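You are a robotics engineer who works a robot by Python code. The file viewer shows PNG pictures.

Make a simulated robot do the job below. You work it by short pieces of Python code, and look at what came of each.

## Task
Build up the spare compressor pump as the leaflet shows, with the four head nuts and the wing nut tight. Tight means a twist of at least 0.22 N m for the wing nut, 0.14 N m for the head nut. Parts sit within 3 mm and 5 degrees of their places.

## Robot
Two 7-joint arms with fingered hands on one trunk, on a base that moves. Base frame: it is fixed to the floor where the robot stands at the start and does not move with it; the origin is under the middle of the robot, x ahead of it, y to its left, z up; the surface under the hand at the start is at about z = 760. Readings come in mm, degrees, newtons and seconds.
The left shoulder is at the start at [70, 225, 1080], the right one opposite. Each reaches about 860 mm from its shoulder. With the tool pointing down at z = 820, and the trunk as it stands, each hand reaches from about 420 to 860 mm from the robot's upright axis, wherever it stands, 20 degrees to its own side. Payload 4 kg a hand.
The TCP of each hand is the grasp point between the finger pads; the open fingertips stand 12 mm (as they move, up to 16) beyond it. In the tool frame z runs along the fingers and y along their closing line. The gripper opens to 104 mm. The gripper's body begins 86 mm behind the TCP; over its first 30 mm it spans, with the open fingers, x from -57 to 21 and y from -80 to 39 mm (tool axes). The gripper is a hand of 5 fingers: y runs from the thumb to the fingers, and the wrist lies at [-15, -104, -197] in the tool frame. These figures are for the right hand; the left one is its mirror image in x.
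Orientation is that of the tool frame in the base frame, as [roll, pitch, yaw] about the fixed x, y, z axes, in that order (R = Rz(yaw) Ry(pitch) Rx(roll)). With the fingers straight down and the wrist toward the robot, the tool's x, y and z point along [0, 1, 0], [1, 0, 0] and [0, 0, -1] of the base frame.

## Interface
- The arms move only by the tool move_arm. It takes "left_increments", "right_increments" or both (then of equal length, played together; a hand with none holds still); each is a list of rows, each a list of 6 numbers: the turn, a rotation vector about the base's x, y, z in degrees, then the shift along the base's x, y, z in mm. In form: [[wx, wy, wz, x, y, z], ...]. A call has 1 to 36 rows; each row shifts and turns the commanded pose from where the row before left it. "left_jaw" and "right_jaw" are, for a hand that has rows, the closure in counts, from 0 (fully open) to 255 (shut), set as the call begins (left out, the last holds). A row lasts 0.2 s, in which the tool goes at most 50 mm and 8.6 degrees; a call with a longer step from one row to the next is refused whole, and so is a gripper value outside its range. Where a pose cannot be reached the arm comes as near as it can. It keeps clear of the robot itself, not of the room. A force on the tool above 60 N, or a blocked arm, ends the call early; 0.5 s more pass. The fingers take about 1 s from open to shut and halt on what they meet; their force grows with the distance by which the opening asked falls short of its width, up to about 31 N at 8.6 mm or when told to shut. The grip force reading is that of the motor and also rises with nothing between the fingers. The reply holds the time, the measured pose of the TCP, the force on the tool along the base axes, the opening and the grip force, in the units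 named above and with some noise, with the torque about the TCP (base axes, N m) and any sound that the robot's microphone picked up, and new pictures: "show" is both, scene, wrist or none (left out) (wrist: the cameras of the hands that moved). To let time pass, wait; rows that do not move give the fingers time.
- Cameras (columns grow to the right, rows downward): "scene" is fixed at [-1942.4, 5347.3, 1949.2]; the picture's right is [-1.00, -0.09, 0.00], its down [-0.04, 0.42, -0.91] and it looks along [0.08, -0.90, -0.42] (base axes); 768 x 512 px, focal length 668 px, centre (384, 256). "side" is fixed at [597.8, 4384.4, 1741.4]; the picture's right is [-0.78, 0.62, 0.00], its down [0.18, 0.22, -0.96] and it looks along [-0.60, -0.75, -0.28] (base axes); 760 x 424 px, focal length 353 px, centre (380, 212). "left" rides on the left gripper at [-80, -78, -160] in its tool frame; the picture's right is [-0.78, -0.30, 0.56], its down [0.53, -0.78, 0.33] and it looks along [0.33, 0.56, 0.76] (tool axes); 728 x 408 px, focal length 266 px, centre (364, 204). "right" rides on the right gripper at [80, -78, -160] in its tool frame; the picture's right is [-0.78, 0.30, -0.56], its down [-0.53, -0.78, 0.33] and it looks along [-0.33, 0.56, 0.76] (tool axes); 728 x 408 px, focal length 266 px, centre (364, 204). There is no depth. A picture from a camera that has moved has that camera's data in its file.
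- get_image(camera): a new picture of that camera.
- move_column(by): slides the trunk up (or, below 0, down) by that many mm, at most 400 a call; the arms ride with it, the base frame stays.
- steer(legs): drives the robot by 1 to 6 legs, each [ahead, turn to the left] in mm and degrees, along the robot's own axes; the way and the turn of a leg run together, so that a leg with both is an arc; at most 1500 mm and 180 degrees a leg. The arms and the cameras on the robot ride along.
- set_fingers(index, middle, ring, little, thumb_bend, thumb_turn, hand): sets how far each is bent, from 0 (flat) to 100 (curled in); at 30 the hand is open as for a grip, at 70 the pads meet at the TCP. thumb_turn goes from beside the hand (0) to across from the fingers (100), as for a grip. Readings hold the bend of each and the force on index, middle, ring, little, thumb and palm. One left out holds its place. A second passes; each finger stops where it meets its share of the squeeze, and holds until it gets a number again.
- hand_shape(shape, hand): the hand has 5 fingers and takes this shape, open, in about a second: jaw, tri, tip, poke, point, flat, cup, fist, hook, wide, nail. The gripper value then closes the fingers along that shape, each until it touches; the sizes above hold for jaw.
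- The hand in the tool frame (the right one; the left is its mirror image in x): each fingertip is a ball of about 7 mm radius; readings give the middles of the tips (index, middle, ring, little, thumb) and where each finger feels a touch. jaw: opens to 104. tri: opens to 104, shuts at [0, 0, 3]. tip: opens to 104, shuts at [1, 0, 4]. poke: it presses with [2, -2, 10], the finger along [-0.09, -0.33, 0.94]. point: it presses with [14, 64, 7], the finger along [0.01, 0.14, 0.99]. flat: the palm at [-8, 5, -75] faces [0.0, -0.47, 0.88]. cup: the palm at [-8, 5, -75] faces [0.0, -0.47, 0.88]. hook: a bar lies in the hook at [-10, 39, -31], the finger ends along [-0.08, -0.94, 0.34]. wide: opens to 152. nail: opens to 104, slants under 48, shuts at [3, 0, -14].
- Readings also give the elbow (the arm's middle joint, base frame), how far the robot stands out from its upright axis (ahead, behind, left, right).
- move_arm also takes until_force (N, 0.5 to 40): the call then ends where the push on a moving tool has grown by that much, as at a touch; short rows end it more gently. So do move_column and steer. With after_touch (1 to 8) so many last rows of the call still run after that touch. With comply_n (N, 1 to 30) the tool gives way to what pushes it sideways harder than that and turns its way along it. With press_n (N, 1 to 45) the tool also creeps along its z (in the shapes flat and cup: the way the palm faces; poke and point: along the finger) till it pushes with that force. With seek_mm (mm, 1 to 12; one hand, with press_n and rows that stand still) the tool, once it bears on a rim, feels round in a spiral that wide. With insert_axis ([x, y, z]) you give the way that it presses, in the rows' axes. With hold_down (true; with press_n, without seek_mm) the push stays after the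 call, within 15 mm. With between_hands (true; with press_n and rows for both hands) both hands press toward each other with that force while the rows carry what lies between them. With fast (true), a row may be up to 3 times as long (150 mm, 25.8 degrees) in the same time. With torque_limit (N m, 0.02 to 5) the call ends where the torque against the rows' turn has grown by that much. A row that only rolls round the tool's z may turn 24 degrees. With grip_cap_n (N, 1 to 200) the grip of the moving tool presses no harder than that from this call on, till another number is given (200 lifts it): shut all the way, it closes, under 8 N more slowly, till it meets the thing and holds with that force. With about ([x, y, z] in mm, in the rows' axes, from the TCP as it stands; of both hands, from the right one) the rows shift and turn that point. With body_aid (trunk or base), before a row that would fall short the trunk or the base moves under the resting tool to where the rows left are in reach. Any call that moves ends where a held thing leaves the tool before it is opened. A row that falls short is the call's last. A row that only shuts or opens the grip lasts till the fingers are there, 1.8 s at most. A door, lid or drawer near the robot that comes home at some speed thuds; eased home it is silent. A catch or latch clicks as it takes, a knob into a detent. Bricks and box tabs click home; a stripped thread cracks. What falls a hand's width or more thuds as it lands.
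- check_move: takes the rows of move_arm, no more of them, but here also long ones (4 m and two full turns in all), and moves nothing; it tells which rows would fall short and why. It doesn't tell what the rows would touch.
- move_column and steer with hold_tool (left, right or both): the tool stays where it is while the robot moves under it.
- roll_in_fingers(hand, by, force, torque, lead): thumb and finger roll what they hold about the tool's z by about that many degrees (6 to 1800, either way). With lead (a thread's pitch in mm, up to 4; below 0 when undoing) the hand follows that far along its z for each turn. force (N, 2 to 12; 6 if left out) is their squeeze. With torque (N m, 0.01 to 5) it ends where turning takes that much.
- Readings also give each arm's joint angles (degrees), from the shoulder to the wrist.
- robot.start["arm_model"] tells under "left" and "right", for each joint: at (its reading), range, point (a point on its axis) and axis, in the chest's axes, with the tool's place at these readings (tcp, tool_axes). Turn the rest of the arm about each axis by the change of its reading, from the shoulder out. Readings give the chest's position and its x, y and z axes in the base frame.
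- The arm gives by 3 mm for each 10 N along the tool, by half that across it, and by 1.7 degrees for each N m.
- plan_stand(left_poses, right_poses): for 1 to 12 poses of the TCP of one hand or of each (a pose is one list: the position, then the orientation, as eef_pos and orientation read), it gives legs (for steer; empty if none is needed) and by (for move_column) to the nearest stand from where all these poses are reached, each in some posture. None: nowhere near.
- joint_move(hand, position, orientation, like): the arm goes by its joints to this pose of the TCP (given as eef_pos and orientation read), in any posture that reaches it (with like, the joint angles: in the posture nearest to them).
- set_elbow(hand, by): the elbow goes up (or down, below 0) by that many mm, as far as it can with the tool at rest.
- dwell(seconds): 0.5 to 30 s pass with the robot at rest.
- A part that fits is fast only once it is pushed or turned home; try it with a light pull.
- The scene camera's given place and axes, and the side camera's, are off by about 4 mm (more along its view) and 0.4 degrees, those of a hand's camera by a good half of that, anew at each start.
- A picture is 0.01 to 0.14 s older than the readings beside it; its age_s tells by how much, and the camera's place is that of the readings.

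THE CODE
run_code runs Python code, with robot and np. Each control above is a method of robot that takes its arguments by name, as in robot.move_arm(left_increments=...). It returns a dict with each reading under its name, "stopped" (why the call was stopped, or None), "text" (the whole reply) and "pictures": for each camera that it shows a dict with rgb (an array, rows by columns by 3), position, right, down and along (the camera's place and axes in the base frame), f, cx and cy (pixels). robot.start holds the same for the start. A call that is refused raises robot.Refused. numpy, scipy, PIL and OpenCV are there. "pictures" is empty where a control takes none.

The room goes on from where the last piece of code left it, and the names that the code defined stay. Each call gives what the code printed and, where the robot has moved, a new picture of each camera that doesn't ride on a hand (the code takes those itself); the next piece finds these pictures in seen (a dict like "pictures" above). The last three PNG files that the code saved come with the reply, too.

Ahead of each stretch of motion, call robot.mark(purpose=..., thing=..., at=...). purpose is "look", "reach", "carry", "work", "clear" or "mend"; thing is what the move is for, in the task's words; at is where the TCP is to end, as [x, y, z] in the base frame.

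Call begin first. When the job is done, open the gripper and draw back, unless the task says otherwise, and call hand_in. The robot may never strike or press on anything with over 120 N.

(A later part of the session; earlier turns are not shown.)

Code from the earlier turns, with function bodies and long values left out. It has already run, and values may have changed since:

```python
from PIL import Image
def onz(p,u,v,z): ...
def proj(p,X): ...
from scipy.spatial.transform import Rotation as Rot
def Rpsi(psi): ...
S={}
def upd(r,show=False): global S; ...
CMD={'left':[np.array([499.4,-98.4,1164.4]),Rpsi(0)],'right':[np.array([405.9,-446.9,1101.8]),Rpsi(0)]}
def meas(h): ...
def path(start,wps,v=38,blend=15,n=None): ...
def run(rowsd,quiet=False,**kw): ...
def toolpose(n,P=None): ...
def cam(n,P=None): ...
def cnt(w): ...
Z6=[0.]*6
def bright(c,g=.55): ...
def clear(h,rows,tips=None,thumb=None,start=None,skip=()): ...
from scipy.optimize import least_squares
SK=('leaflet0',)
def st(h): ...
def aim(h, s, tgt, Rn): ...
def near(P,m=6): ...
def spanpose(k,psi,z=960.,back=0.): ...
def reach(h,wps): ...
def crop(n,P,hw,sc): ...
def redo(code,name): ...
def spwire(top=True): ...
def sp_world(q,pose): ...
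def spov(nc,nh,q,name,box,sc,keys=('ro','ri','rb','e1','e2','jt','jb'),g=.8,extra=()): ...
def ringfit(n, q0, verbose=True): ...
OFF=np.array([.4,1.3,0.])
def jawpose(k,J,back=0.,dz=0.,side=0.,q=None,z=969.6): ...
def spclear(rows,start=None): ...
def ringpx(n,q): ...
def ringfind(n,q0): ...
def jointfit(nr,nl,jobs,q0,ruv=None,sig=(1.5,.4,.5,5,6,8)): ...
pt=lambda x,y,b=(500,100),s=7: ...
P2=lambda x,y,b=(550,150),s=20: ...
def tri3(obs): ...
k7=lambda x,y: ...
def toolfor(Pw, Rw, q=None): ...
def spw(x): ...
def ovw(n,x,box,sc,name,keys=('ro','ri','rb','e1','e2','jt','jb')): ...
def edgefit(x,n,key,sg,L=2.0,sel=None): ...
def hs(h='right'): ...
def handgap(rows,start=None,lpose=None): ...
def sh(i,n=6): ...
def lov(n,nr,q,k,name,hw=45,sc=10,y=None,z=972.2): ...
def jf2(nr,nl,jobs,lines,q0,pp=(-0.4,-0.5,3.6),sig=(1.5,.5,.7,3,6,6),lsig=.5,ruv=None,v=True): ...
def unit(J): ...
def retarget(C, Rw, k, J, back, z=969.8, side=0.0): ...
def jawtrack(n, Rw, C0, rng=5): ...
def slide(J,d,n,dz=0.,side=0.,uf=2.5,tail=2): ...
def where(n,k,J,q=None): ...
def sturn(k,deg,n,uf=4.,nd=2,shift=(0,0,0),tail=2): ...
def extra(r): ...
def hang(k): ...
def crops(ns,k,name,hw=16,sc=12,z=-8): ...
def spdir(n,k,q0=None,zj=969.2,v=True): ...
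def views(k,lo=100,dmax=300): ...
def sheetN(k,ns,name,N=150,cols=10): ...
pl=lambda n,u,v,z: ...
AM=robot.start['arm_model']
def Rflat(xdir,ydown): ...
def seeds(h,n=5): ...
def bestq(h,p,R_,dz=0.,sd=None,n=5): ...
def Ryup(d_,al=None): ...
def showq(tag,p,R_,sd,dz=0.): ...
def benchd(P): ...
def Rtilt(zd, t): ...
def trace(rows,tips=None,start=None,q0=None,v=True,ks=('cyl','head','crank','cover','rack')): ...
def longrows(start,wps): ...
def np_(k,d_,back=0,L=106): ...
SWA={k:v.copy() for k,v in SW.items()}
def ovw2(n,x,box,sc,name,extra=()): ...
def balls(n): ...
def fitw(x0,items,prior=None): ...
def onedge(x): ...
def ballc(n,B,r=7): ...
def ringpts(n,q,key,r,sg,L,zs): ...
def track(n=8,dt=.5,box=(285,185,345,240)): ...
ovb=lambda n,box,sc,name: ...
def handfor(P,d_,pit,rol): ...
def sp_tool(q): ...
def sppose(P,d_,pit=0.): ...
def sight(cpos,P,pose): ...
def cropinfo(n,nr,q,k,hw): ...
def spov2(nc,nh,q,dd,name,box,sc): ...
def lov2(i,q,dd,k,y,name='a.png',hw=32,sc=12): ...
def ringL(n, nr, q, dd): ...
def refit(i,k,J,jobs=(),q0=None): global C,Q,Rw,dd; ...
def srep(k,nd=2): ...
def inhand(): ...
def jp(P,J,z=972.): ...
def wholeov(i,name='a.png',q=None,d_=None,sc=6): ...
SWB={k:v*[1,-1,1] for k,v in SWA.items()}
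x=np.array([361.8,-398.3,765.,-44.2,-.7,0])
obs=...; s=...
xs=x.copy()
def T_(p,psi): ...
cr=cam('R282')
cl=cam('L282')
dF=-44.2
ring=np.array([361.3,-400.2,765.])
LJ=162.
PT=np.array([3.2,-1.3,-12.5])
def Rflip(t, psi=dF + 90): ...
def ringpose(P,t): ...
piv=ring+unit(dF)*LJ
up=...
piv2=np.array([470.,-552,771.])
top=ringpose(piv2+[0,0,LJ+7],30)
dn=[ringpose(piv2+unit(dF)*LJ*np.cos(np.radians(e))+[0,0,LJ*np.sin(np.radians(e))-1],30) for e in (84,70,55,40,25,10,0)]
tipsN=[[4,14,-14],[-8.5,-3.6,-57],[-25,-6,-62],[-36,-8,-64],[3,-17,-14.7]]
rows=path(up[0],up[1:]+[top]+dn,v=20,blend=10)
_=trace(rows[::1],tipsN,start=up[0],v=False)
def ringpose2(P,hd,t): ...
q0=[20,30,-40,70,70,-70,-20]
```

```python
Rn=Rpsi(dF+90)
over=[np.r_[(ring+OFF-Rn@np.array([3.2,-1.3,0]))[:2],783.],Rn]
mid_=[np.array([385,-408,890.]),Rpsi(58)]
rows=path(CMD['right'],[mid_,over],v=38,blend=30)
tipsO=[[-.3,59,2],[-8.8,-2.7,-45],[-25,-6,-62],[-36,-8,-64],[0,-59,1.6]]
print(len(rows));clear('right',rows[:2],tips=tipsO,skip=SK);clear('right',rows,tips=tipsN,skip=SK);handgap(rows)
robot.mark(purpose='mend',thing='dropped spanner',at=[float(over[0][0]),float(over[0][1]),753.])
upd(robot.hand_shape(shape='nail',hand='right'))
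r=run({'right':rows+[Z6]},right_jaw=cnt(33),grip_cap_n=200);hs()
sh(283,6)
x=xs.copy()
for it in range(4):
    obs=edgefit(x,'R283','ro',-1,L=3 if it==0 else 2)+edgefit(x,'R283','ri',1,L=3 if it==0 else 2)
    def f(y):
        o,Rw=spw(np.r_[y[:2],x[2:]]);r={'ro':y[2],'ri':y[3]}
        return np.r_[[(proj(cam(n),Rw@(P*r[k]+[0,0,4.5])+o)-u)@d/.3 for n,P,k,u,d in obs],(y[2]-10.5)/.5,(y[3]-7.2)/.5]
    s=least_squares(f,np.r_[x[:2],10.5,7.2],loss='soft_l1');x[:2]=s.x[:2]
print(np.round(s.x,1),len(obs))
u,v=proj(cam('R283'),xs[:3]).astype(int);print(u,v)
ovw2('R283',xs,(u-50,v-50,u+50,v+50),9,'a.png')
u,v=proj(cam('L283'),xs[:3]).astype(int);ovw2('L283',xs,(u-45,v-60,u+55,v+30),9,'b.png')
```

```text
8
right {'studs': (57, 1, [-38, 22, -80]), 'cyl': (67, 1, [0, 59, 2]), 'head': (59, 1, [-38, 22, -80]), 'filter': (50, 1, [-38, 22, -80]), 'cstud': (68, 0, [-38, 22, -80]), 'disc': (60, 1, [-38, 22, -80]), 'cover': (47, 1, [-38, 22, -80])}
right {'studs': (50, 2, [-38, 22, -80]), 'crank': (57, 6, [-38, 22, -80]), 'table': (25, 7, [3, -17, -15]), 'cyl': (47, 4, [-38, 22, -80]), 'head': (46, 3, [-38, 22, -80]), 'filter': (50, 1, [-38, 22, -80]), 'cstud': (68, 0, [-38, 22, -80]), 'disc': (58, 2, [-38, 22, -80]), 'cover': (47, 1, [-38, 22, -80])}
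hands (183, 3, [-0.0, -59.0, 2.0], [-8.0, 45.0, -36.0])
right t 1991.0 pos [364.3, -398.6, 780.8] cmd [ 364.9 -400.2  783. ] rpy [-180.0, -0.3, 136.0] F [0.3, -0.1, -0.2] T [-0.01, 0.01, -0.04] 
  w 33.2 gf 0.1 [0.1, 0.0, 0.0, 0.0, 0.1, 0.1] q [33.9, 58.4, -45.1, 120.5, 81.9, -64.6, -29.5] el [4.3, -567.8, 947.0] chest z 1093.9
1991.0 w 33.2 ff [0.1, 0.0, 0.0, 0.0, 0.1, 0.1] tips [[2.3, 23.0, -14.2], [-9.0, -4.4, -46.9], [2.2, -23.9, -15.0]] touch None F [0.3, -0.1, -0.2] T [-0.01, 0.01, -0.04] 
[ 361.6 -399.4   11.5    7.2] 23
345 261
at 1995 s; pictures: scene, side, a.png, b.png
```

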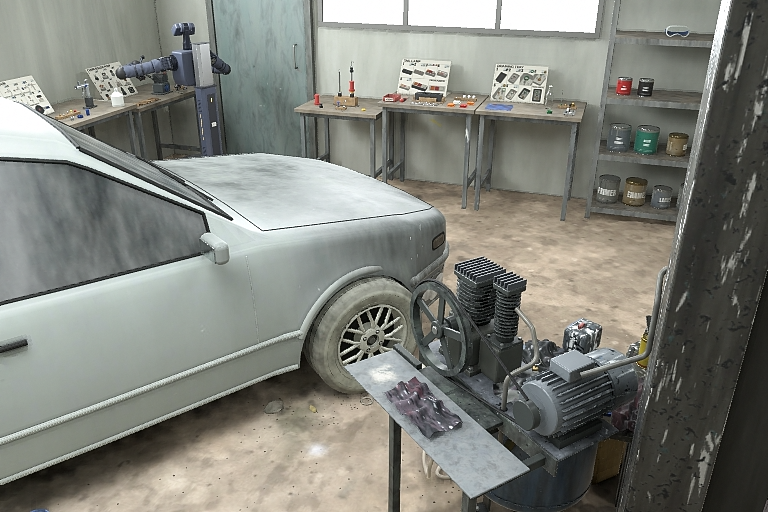

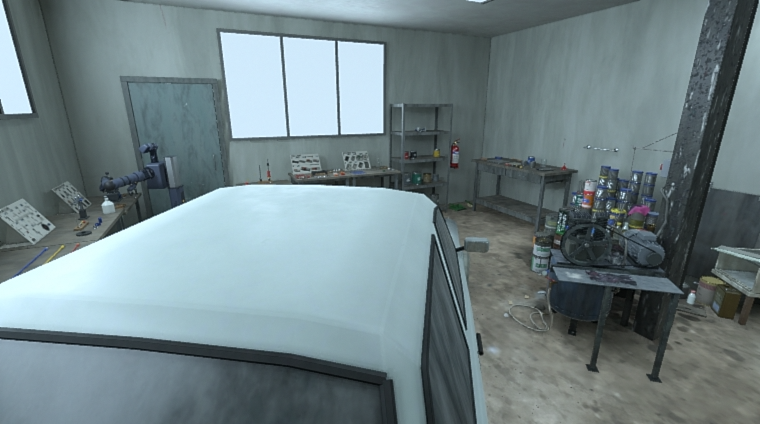

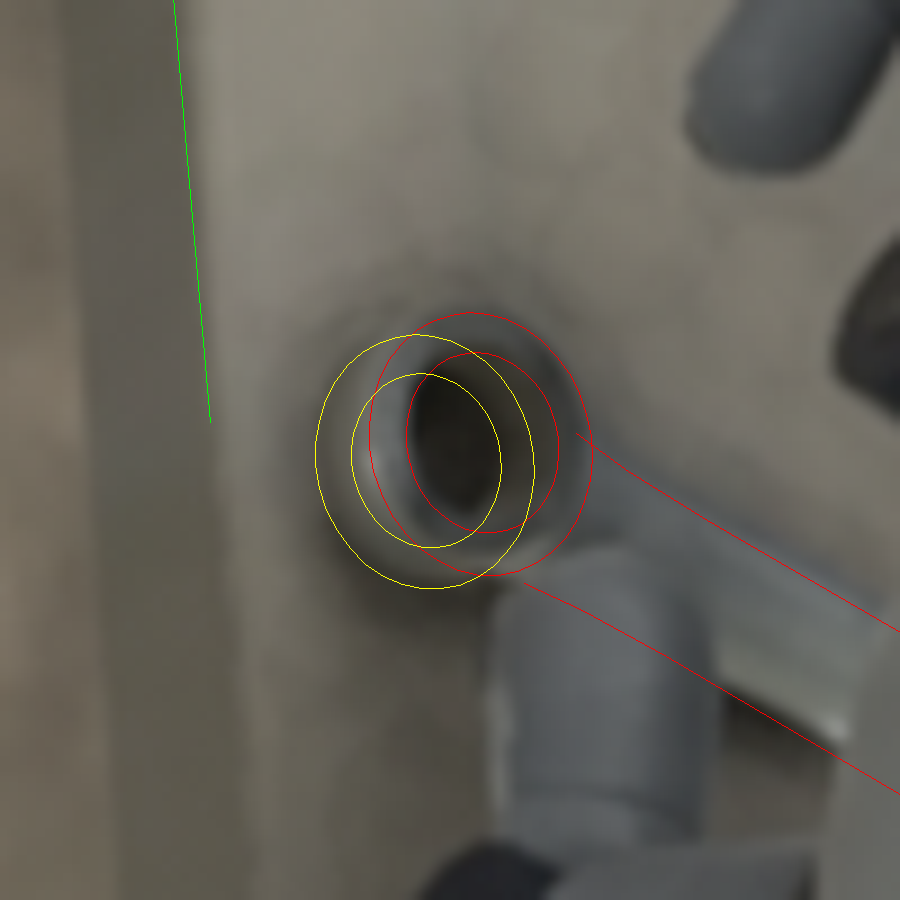

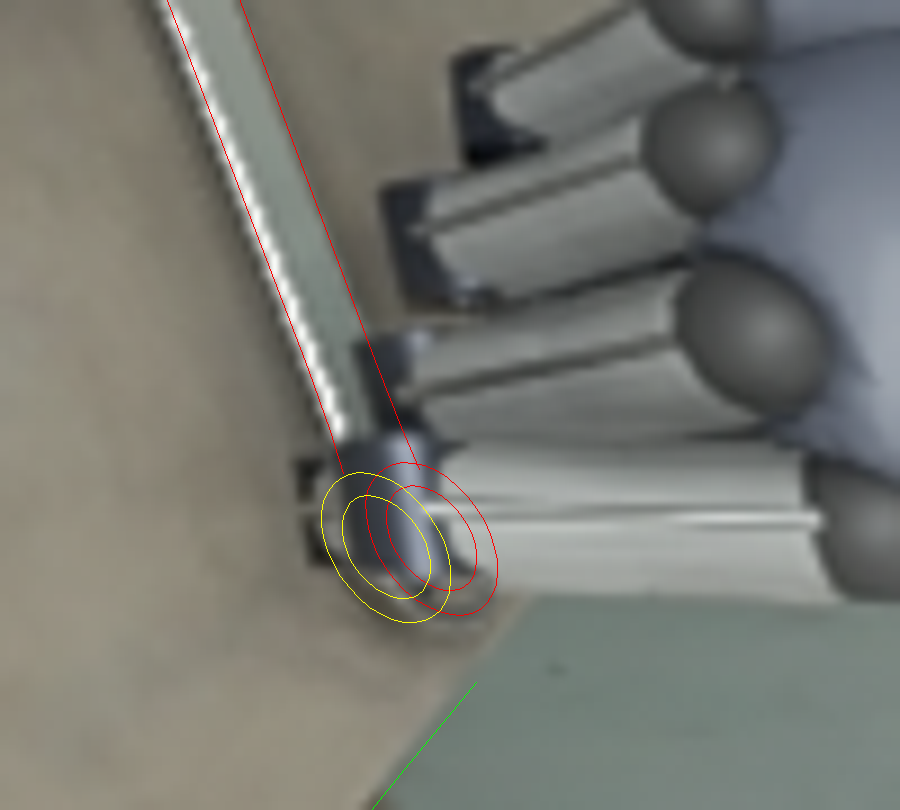

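```python
xs[:2]=[361.5,-399.8];ring=xs[:3].copy()
p_,R_=toolpose('R283');rt=R_.T@(ring-p_);print('ring in tool',np.round(rt,1))
e=R_@np.array([rt[0]-2.8,rt[1]+0.8,0]);e[2]=0;print(np.round(e,1))
rows=[[0,0,0,float(e[0]/2),float(e[1]/2),-5.],[0,0,0,float(e[0]/2),float(e[1]/2),-7.]]+[[0,0,0,0,0,z] for z in (-6,-4,-3)]
run({'right':rows},quiet=True);hs()
run({'right':[Z6]*5},press_n=3);hs()
sh(284,3)
p_,R_=toolpose('R284');print('ring in tool',np.round(R_.T@(ring-p_),1))
B=np.array([S['right_fingertips'][i] for i in (0,4)])@R_.T+p_
u,v=proj(cam('R284'),xs[:3]).astype(int);ovw2('R284',xs,(u-50,v-50,u+50,v+50),9,'a.png',ballc('R284',B))
```

```text
ring in tool [ 1.9 -2.3 16.2]
[-0.4 -1.7  0. ]
1998.7 w 33.5 ff [0.0, 0.0, 0.1, 0.0, 0.0, 0.0] tips [[1.4, 23.5, -14.2], [-9.0, -4.4, -46.9], [2.2, -23.9, -15.0]] touch None F [-1.2, -0.9, 0.5] T [-0.01, 0.03, -0.01] 
right t 2000.3 pos [364.4, -401.1, 753.1] cmd [ 364.4 -401.1  753.1] rpy [179.9, -0.2, 136.0] F [0.5, 0.4, 3.5] T [0.03, -0.02, -0.01] 
  w 33.8 gf 0.1 [3.5, 0.1, 0.0, 0.1, 0.0, 0.1] q [31.1, 57.6, -46.3, 117.7, 80.2, -61.6, -32.7] el [3.2, -562.8, 938.6] chest z 1093.9
2000.3 w 33.8 ff [3.5, 0.1, 0.0, 0.1, 0.0, 0.1] tips [[1.5, 24.7, -14.8], [-9.0, -4.4, -46.9], [2.2, -23.9, -15.0]] touch [[6.0, 19.8, -7.3], None, None] F [0.1, -0.16, 0.7] T [0.03, -0.02, -0.01] 
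ring in tool [  3.8  -0.3 -11.7]
at 2003 s; pictures: scene, side, a.png
```

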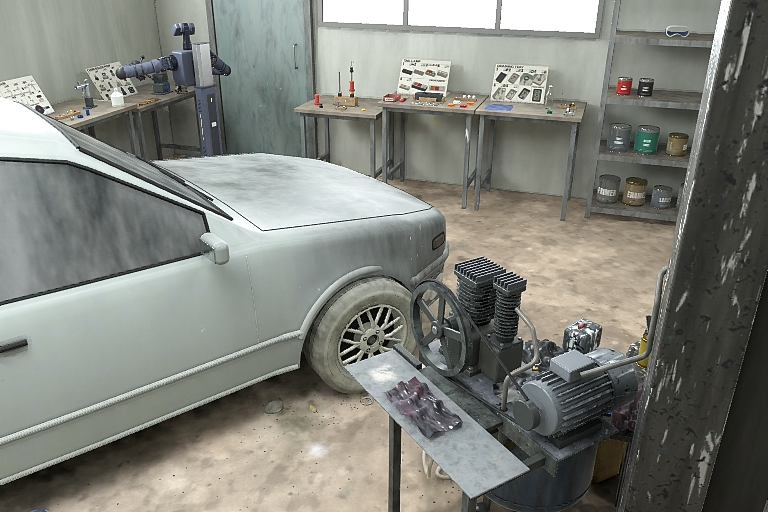

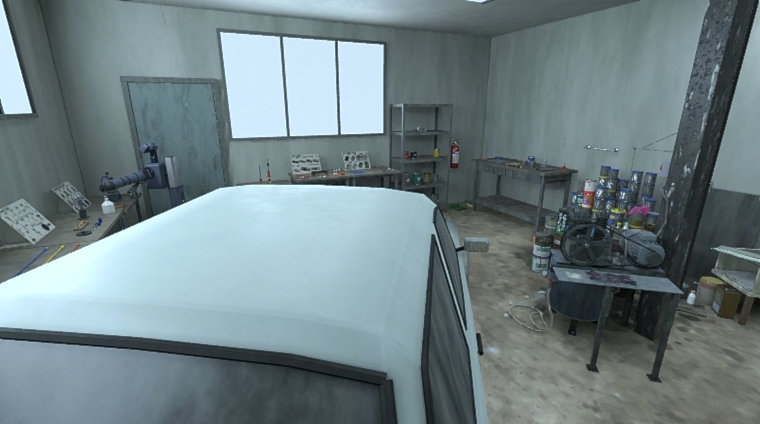

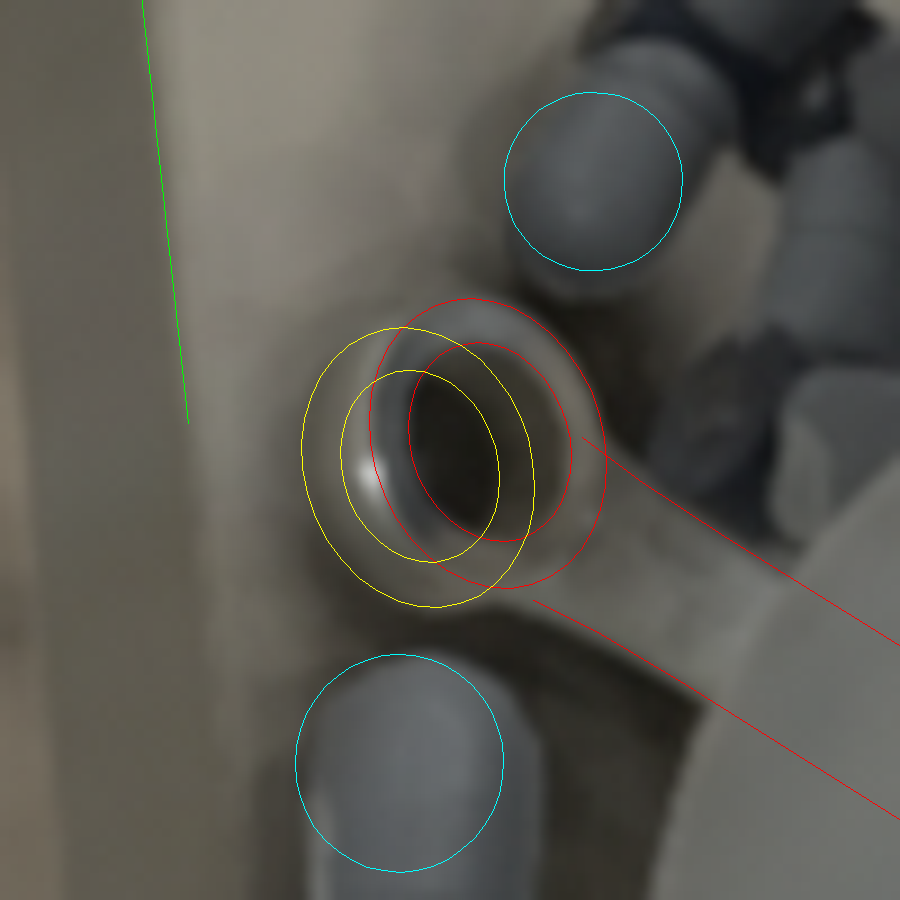

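```python
run({'right':[Z6]*7},right_jaw=255,grip_cap_n=5.5,press_n=3,quiet=True);hs()
for i in range(3):
    if min(S['right_finger forces'][0],S['right_finger forces'][4])>3: break
    run({'right':[Z6]*3},press_n=3,quiet=True);hs()
if min(S['right_finger forces'][0],S['right_finger forces'][4])>3 and S['right_grip_width']>12:
    robot.mark(purpose='mend',thing='spanner (turning it over)',at=[448.,-615.,765.])
    run({'right':[[0,0,0,*map(float,unit(dF)*a+[0,0,z])] for z,a in ((4,0),(8,.2),(10,.4),(10,.6),(9,.6),(5,.4))]});hs()
sh(285,1)
Image.fromarray(bright(cam('R285'),.8)['rgb']).crop((260,180,460,380)).resize((900,900),Image.BICUBIC).save('a.png')
Image.fromarray(bright(cam('L285'),.8)['rgb']).crop((470,190,670,390)).resize((900,900),Image.BICUBIC).save('b.png')
```

```text
2007.0 w 13.7 ff [9.7, 0.1, 0.0, 0.0, 6.4, 0.1] tips [[2.4, 14.0, -12.7], [-9.2, -4.1, -55.6], [3.6, -15.8, -15.8]] touch [[4.6, 11.4, -9.7], None, [2.1, -10.0, -14.3]] F [1.06, 0.27, 2.92] T [0.08, -0.01, 0.04] 
right t 2008.9 pos [366.4, -402.8, 797.2] cmd [ 366.3 -404.3  799.2] rpy [-180.0, -0.3, 136.0] F [0.6, 0.8, -0.8] T [0.02, -0.02, -0.03] 
  w 13.6 gf 5.1 [6.0, 0.0, 0.1, 0.1, 6.0, 0.0] q [35.7, 58.6, -43.9, 120.7, 83.7, -66.6, -29.0] el [6.7, -572.0, 952.8] chest z 1093.8
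2008.9 w 13.6 ff [6.0, 0.0, 0.1, 0.1, 6.0, 0.0] tips [[3.4, 14.4, -14.1], [-8.8, -3.2, -58.1], [3.6, -15.8, -15.8]] touch [[2.5, 8.4, -13.8], None, [3.0, -9.6, -14.8]] F [0.6, 0.8, -0.8] T [0.02, -0.02, -0.03]
at 2010 s; pictures: scene, side, a.png, b.png
```

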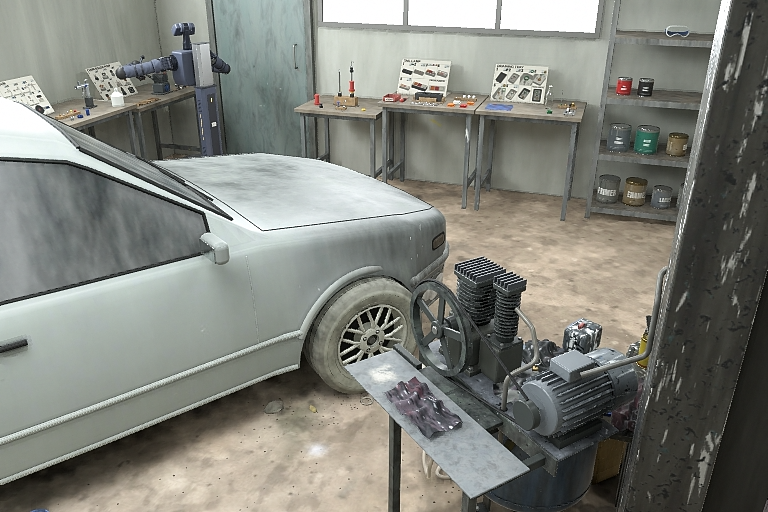

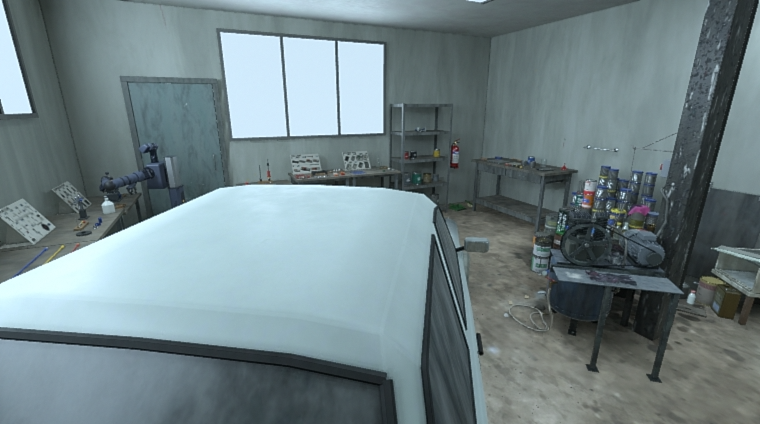

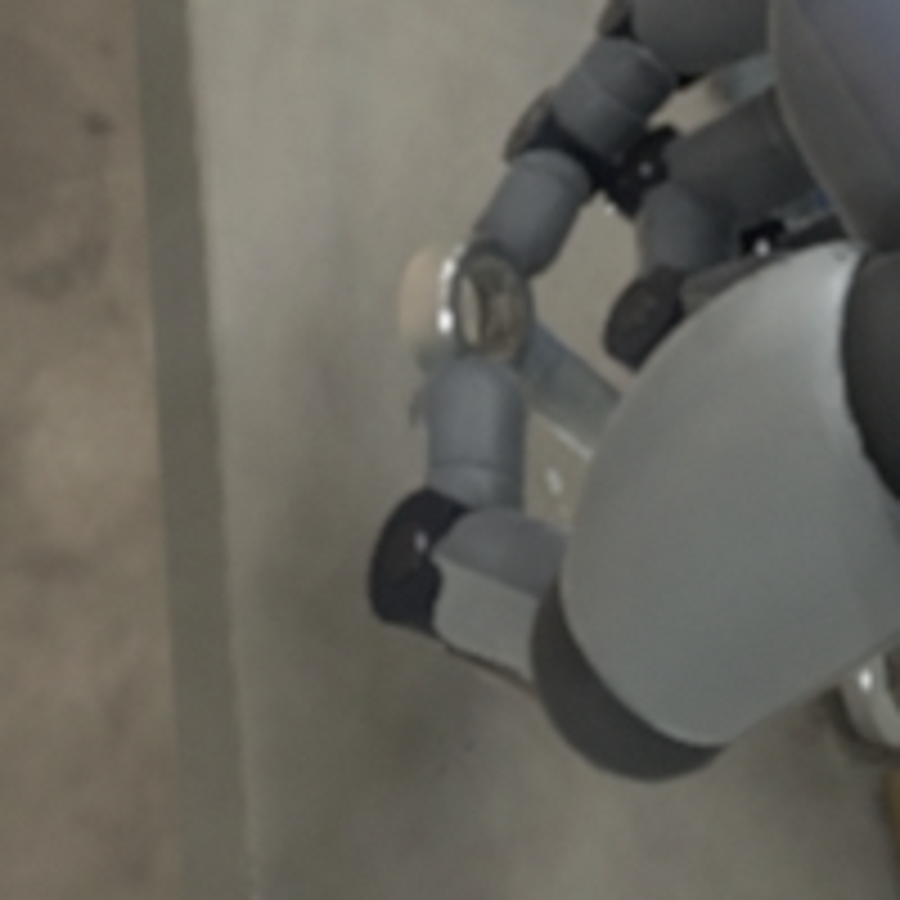

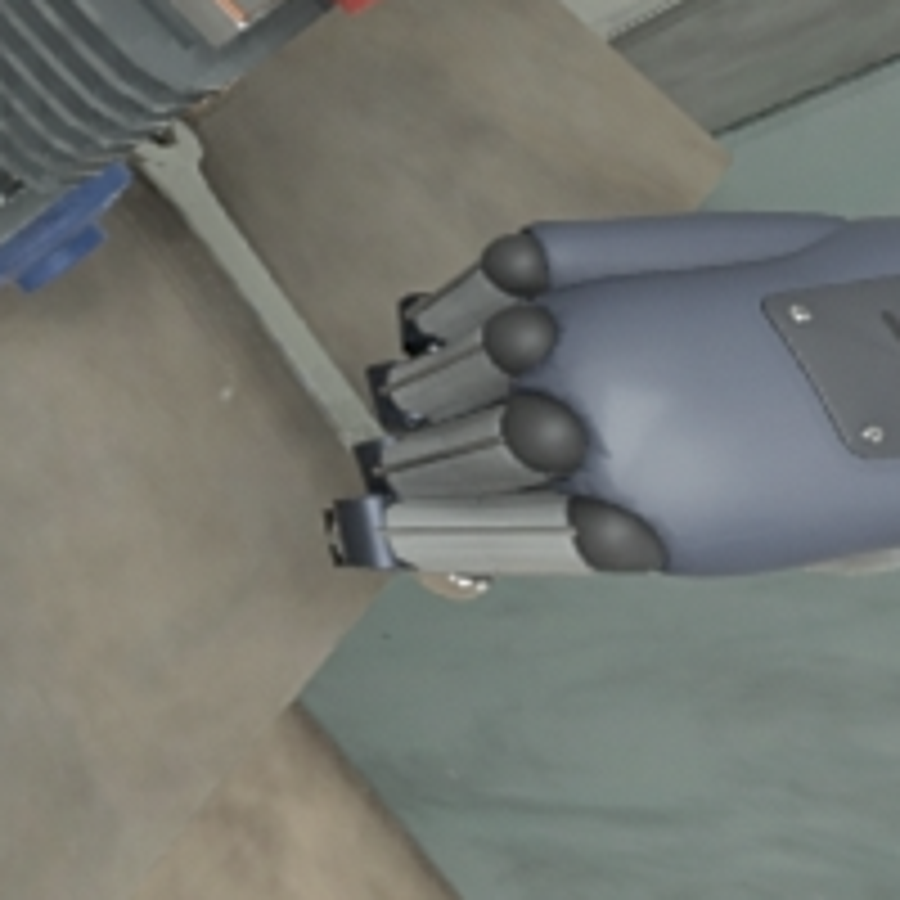

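```python
PT=np.array([3.,-.7,-13.5]);dL=-68.6
tip0=np.array([388.7,-464.4,760.4])
wps=[ringpose2([367,-406,880],dF,8),ringpose2([378,-432,915],-55,17),ringpose2([388.7,-464.4,933],dL,25)]
rows=path(CMD['right'],wps,v=13,blend=20);print(len(rows))
clear('right',rows,skip=SK);handgap(rows);t_=robot.check_move(right_increments=rows)['text'][:100];print(t_)
if 'every row' in t_:
    r=run({'right':rows+[Z6]});hs()
    sh(286,1)
    Image.fromarray(bright(cam('R286'),.8)['rgb']).crop((220,150,460,390)).resize((900,900),Image.BICUBIC).save('a.png')
    Image.fromarray(bright(cam('L286'),.8)['rgb']).crop((488,140,728,380)).resize((900,900),Image.BICUBIC).save('b.png')
```

```text
20
right {'studs': (44, 10, [-37, 45, -110]), 'crank': (58, 0, [-38, 22, -80]), 'table': (45, 0, [4, -16, -16]), 'cyl': (42, 9, [-38, 22, -80]), 'head': (38, 9, [-37, 45, -110]), 'filter': (65, 9, [-37, 45, -110]), 'disc': (63, 8, [-37, 45, -110]), 'cover': (63, 9, [-37, 45, -110])}
hands (193, 4, [-0.0, -59.0, 2.0], [3.0, 45.0, -54.0])
every row is in reach
right fingertips at the last pose, as now bent (base frame): [[402.0, -458.0, 
right t 2016.3 pos [388.1, -460.3, 917.1] cmd [ 388.3 -461.4  919.5] rpy [-180.0, -24.7, 111.3] F [0.1, -0.4, -1.0] T [0.0, 0.0, -0.01] 
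  w 13.5 gf 6.2 [5.4, 0.1, 0.0, 0.0, 5.4, 0.0] q [48.6, 58.5, -36.0, 105.1, 104.3, -79.4, -6.2] el [32.1, -584.5, 986.3] chest z 1093.8
2016.3 w 13.5 ff [5.4, 0.1, 0.0, 0.0, 5.4, 0.0] tips [[3.8, 13.4, -13.4], [-8.8, -3.2, -58.1], [3.6, -15.8, -15.8]] touch [[3.7, 9.3, -13.6], None, [3.2, -10.0, -13.8]] F [0.1, -0.4, -1.0] T [0.0, 0.0, -0.01]
at 2017 s; pictures: scene, side, a.png, b.png
```

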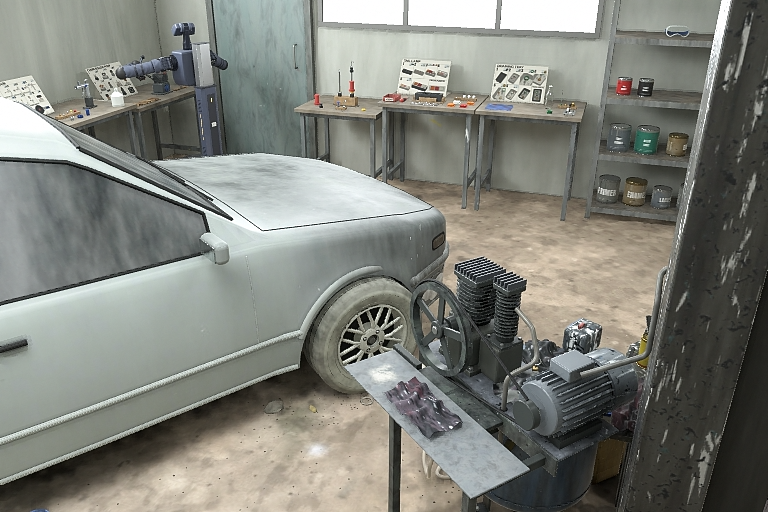

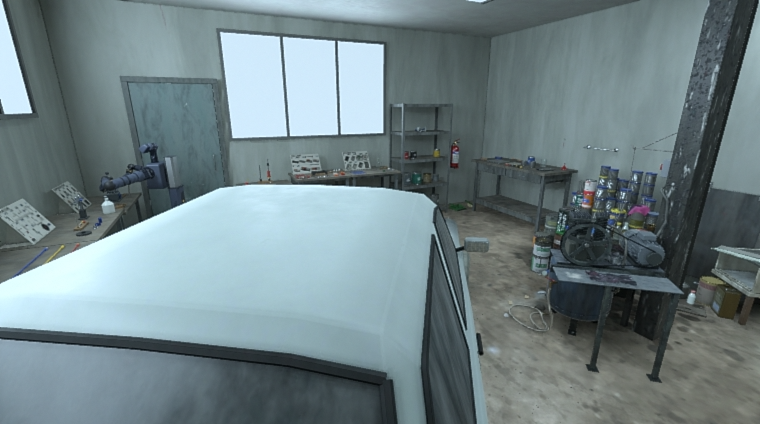

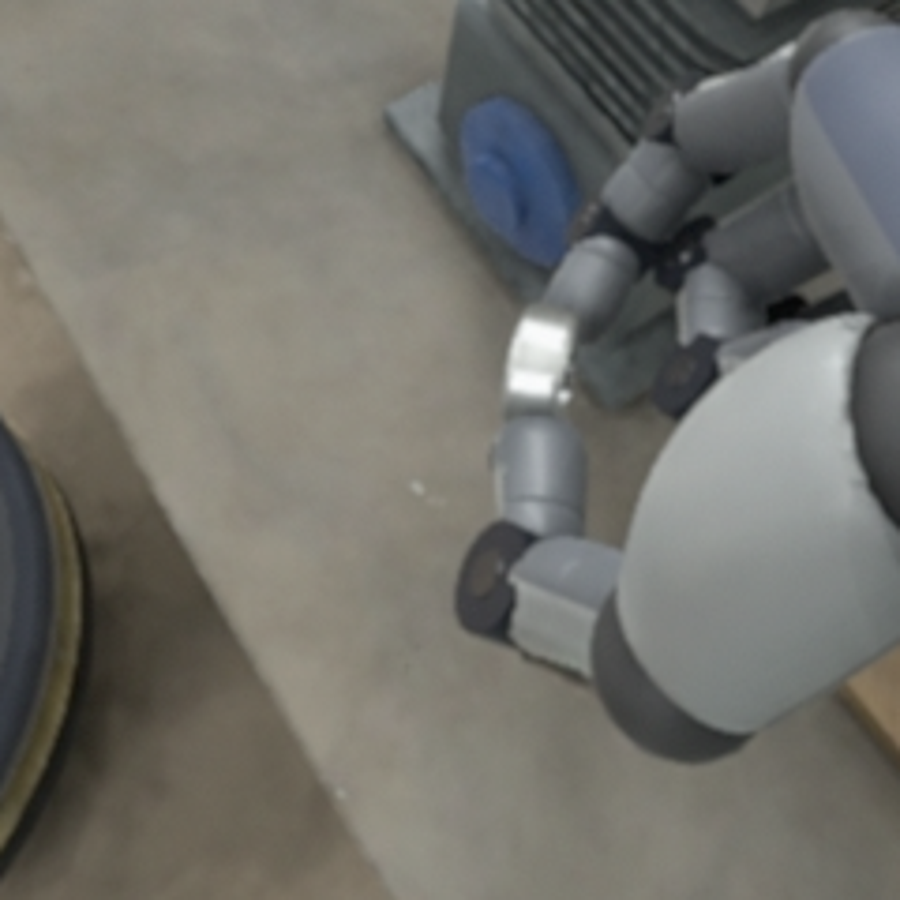

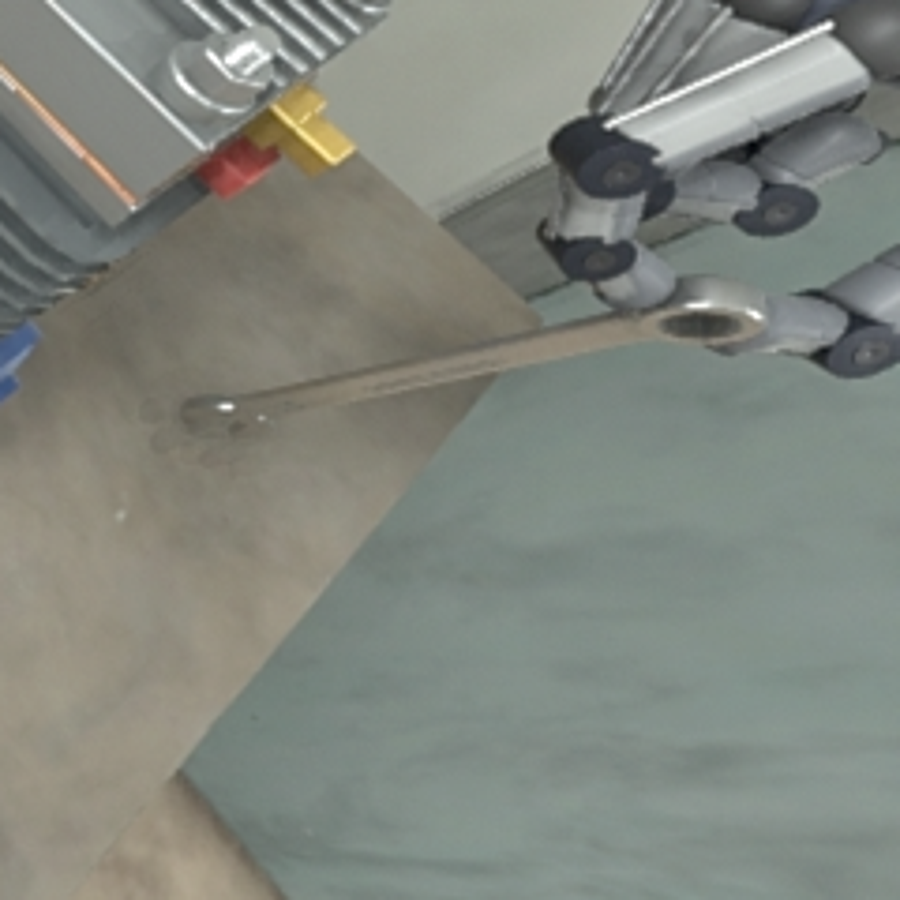

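```python
p_,R_=toolpose('R286');Pr=p_+R_@PT;cl=cam('L286');print(np.round(Pr,1),proj(cl,Pr),np.array([488,140])+np.array([707,322])/3.75)
uv=np.array([488,140])+np.array([207,417])/3.75
for a in (-15,-10,-5,0,5,10,15):
    for b in (0,):
        Pj=Pr+150*(np.array([0,0,-1.])*np.cos(np.radians(a))+unit(dL)*np.sin(np.radians(a)));print(a,np.round(Pj),np.round(proj(cl,Pj)-uv,1))
def f(x):
    d=unit(dL)*x[0]+unit(dL+90)*x[1];Pj=Pr+d+[0,0,-np.sqrt(152**2-d@d)];return proj(cl,Pj)-uv
s=least_squares(f,[0,0]);print(s.x,s.fun)
```

```text
[ 388.5 -464.1  931. ] [667.4 220.1] [676.5 225.9]
-15 [ 374. -428.  786.] [ 6.  40.2]
-10 [ 379. -440.  783.] [ 4.  31.8]
-5 [ 384. -452.  782.] [ 2.8 23.5]
0 [ 389. -464.  781.] [ 2.2 15.3]
5 [ 393. -476.  782.] [2.2 7.1]
10 [ 398. -488.  783.] [ 2.9 -1. ]
15 [ 403. -500.  786.] [ 4.1 -9.1]
[24.   2.7] [0. 0.]
at 2017 s; pictures: none, as the robot has not moved
```

```python
co=np.array([-.2,-1.1,2.3])
S0=np.array([388.5,-464.1,0])
def rp(s,z,t): return ringpose2(S0+unit(dL)*s+[0,0,z]+co,dL,t)
w1=rp(0,927,46)
dn=[rp(20,919.5,46),rp(48.6,915.8,45),rp(77.4,905.6,42),rp(112.5,883,36),rp(140.7,852.5,30),rp(154,821,25),rp(158.5,796,21),rp(158.5,785,20)]
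rows1=path(CMD['right'],[w1],n=8);rows2=path(w1,dn,v=15,blend=12);print(len(rows2))
clear('right',rows1+rows2,skip=SK);t_=robot.check_move(right_increments=(rows1+rows2)[:36])['text'][:200];print(t_)
if 'every row' in t_:
    r=run({'right':rows1+[Z6]});hs()
    sh(287,1)
    Image.fromarray(bright(cam('L287'),.8)['rgb']).crop((488,140,728,380)).resize((900,900),Image.BICUBIC).save('b.png')
    p_,R_=toolpose('R287');Pr=p_+R_@PT;cl=cam('L287');print(np.round(Pr,1),(proj(cl,Pr)-[488,140])*3.75)
    for a in (-15,-10,-5,0,5):
        Pj=Pr+150*(np.array([0,0,-1.])*np.cos(np.radians(a))+unit(dL)*np.sin(np.radians(a)));print(a,np.round(Pj),np.round((proj(cl,Pj)-[488,140])*3.75))
```

```text
18
right {'studs': (59, 0, [4, 45, -53]), 'table': (17, 25, [4, -16, -16]), 'cyl': (46, 8, [4, 45, -53]), 'head': (48, 0, [4, 45, -53])}
every row is in reach
right fingertips at the last pose, as now bent (base frame): [[458.0, -606.0, 786.0], [453.0, -637.0, 823.0], [458.0, -654.0, 825.0], [463.0, -666.0, 825.0], [432.0, -618.0, 787.
right t 2021.3 pos [386.6, -456.3, 916.7] cmd [ 386.2 -457.8  917.8] rpy [-179.5, -45.8, 110.9] F [-1.1, 0.7, -0.3] T [-0.04, 0.0, -0.01] 
  w 12.9 gf 6.1 [5.5, 0.0, 0.0, 0.0, 5.4, 0.1] q [46.2, 53.9, -35.2, 92.2, 117.9, -85.1, -6.5] el [49.7, -580.3, 963.6] chest z 1093.8
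2021.3 w 12.9 ff [5.5, 0.0, 0.0, 0.0, 5.4, 0.1] tips [[3.6, 13.6, -14.6], [-8.8, -3.2, -58.1], [4.5, -16.1, -15.6]] touch [[3.8, 8.8, -14.6], None, [3.2, -10.0, -15.0]] F [-1.1, 0.7, -0.3] T [-0.04, 0.0, -0.01] 
[ 388.3 -464.6  928. ] [662.4 306.7]
-15 [ 374. -428.  783.] [225. 571.]
-10 [ 379. -440.  780.] [218. 540.]
-5 [ 383. -452.  779.] [214. 509.]
0 [ 388. -465.  778.] [212. 478.]
5 [ 393. -477.  779.] [212. 447.]
at 2022 s; pictures: scene, side, b.png
```

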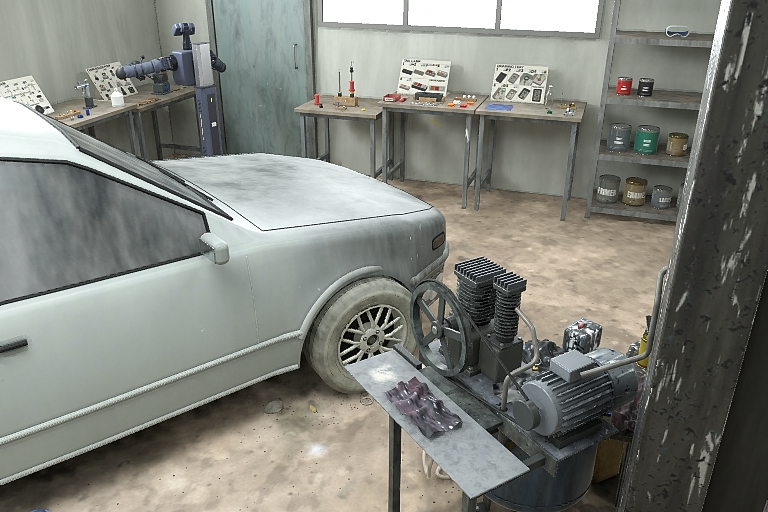

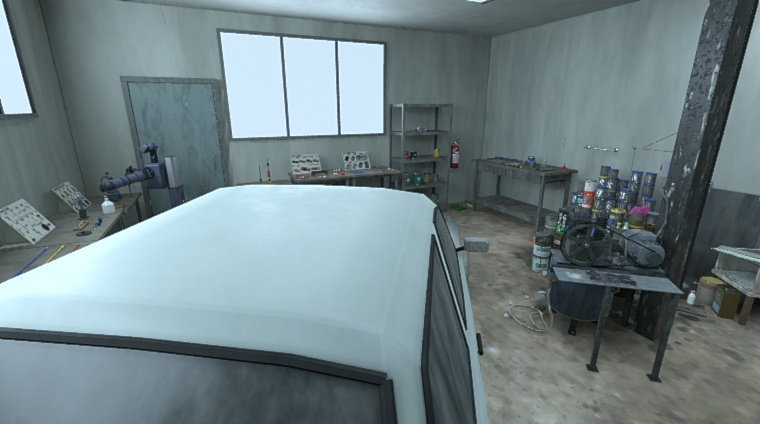

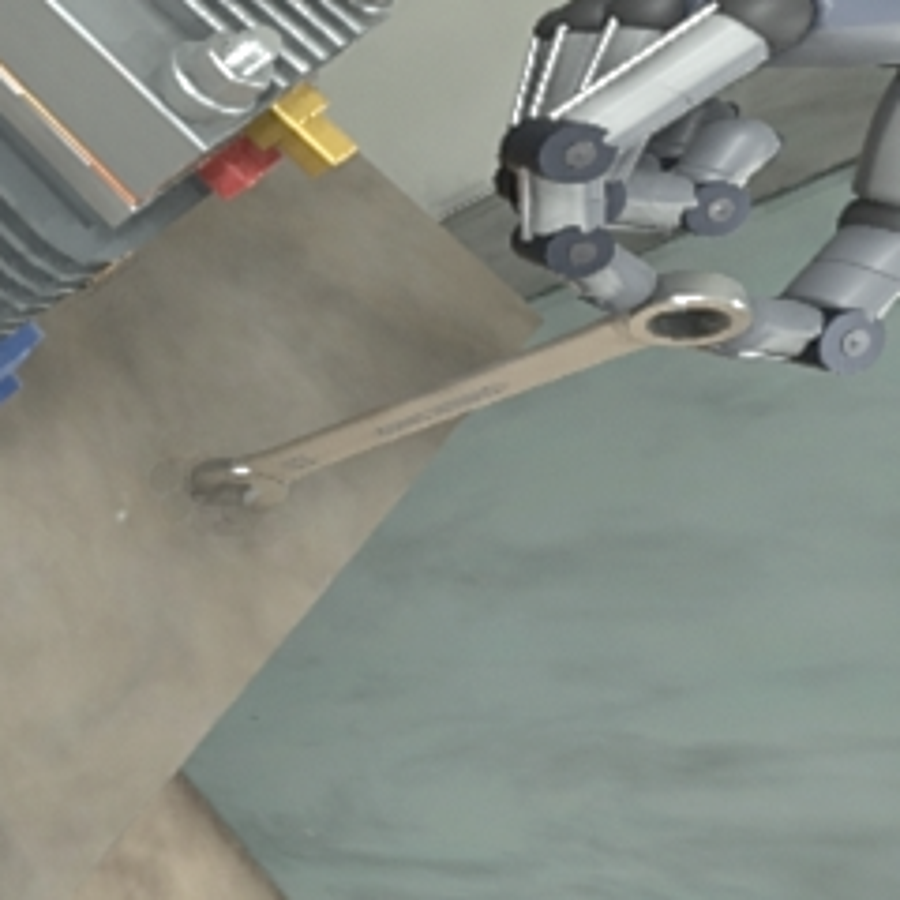

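```python
rows=[[0,0,0,*map(float,unit(dL)*.6+[0,0,-1.5])]]*2+[[0,0,0,*map(float,unit(dL)*.4+[0,0,-.9])]]*11
r=run({'right':rows},until_force=1.8);hs()
pm,Rm_=meas('right');Pm=pm+Rm_@PT;sN=(Pm-S0)@unit(dL);print('pinch',np.round(Pm,1),'s',round(sN,1),'height',round(Pm[2]-760.4,1))
```

```text
STOPPED: stopped in row 9 (right hand): the force on the tool changed by as much as was asked; the commanded pose now lies on the row's line, as far along as the tool got
right t 2026.7 pos [387.2, -459.8, 910.2] cmd [ 387.2 -459.8  910.2] rpy [-179.5, -45.7, 110.9] F [-0.1, -0.5, 1.9] T [-0.04, 0.01, -0.03] 
  w 12.9 gf 5.8 [5.7, 0.1, 0.0, 0.0, 5.7, 0.0] q [45.7, 53.6, -35.3, 91.2, 117.5, -85.2, -7.8] el [51.1, -580.1, 963.8] chest z 1093.8
2026.7 w 12.9 ff [5.7, 0.1, 0.0, 0.0, 5.7, 0.0] tips [[3.6, 13.6, -14.6], [-8.8, -3.2, -58.1], [2.7, -15.7, -14.6]] touch [[2.5, 8.3, -14.3], None, [2.9, -10.4, -14.0]] F [-0.1, -0.5, 1.9] T [-0.04, 0.01, -0.03] 
pinch [ 389.4 -467.1  921.8] s 3.1 height 161.4
at 2027 s; pictures: scene, side
```

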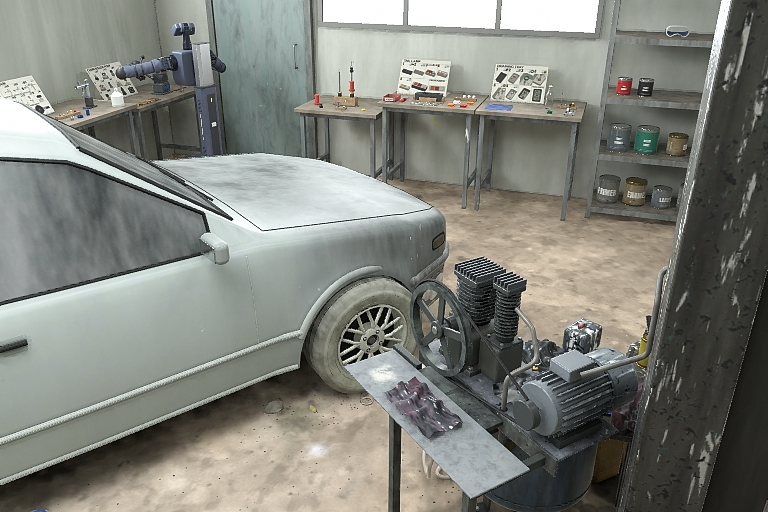

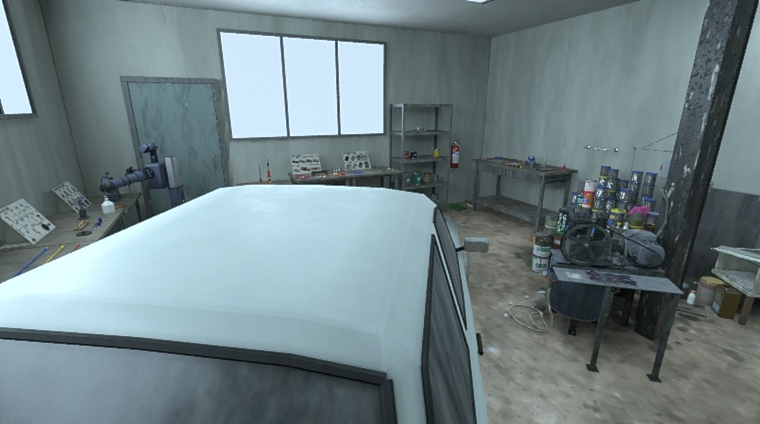

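```python
co=np.zeros(3);Rr=162.3
dn=[rp(1.5+Rr*np.cos(np.radians(e)),760.6+Rr*np.sin(np.radians(e))+2*np.cos(np.radians(e)),t) for e,t in ((83,46),(76,46),(68,44),(60,41),(52,38),(44,35),(36,32),(28,28),(20,24),(13,21),(8.2,20))]
rows=path(CMD['right'],dn,v=14,blend=6);print(len(rows),np.round(dn[-1][0]+dn[-1][1]@PT,1))
r=run({'right':rows+[Z6]});hs()
sh(288,1)
Image.fromarray(bright(cam('R288'),.8)['rgb']).crop((150,100,470,408)).resize((960,924),Image.BICUBIC).save('a.png')
Image.fromarray(bright(cam('L288'),.8)['rgb']).crop((470,130,650,310)).resize((900,900),Image.BICUBIC).save('b.png')
```

```text
19 [ 447.7 -615.1  785.7]
right t 2033.1 pos [446.1, -613.9, 769.6] cmd [ 447.7 -613.1  772. ] rpy [-179.9, -20.1, 111.8] F [0.5, -0.1, -0.9] T [0.04, -0.03, -0.01] 
  w 12.9 gf 5.5 [6.4, 0.0, 0.1, 0.0, 6.3, 0.0] q [52.1, 42.7, -40.1, 56.8, 96.0, -81.5, -45.9] el [115.1, -563.8, 950.4] chest z 1093.8
2033.1 w 12.9 ff [6.4, 0.0, 0.1, 0.0, 6.3, 0.0] tips [[3.6, 13.6, -14.6], [-8.8, -3.2, -58.1], [2.5, -15.1, -15.3]] touch [[2.8, 8.7, -14.1], None, [2.3, -9.5, -15.5]] F [0.5, -0.1, -0.9] T [0.04, -0.03, -0.01]
at 2034 s; pictures: scene, side, a.png, b.png
```

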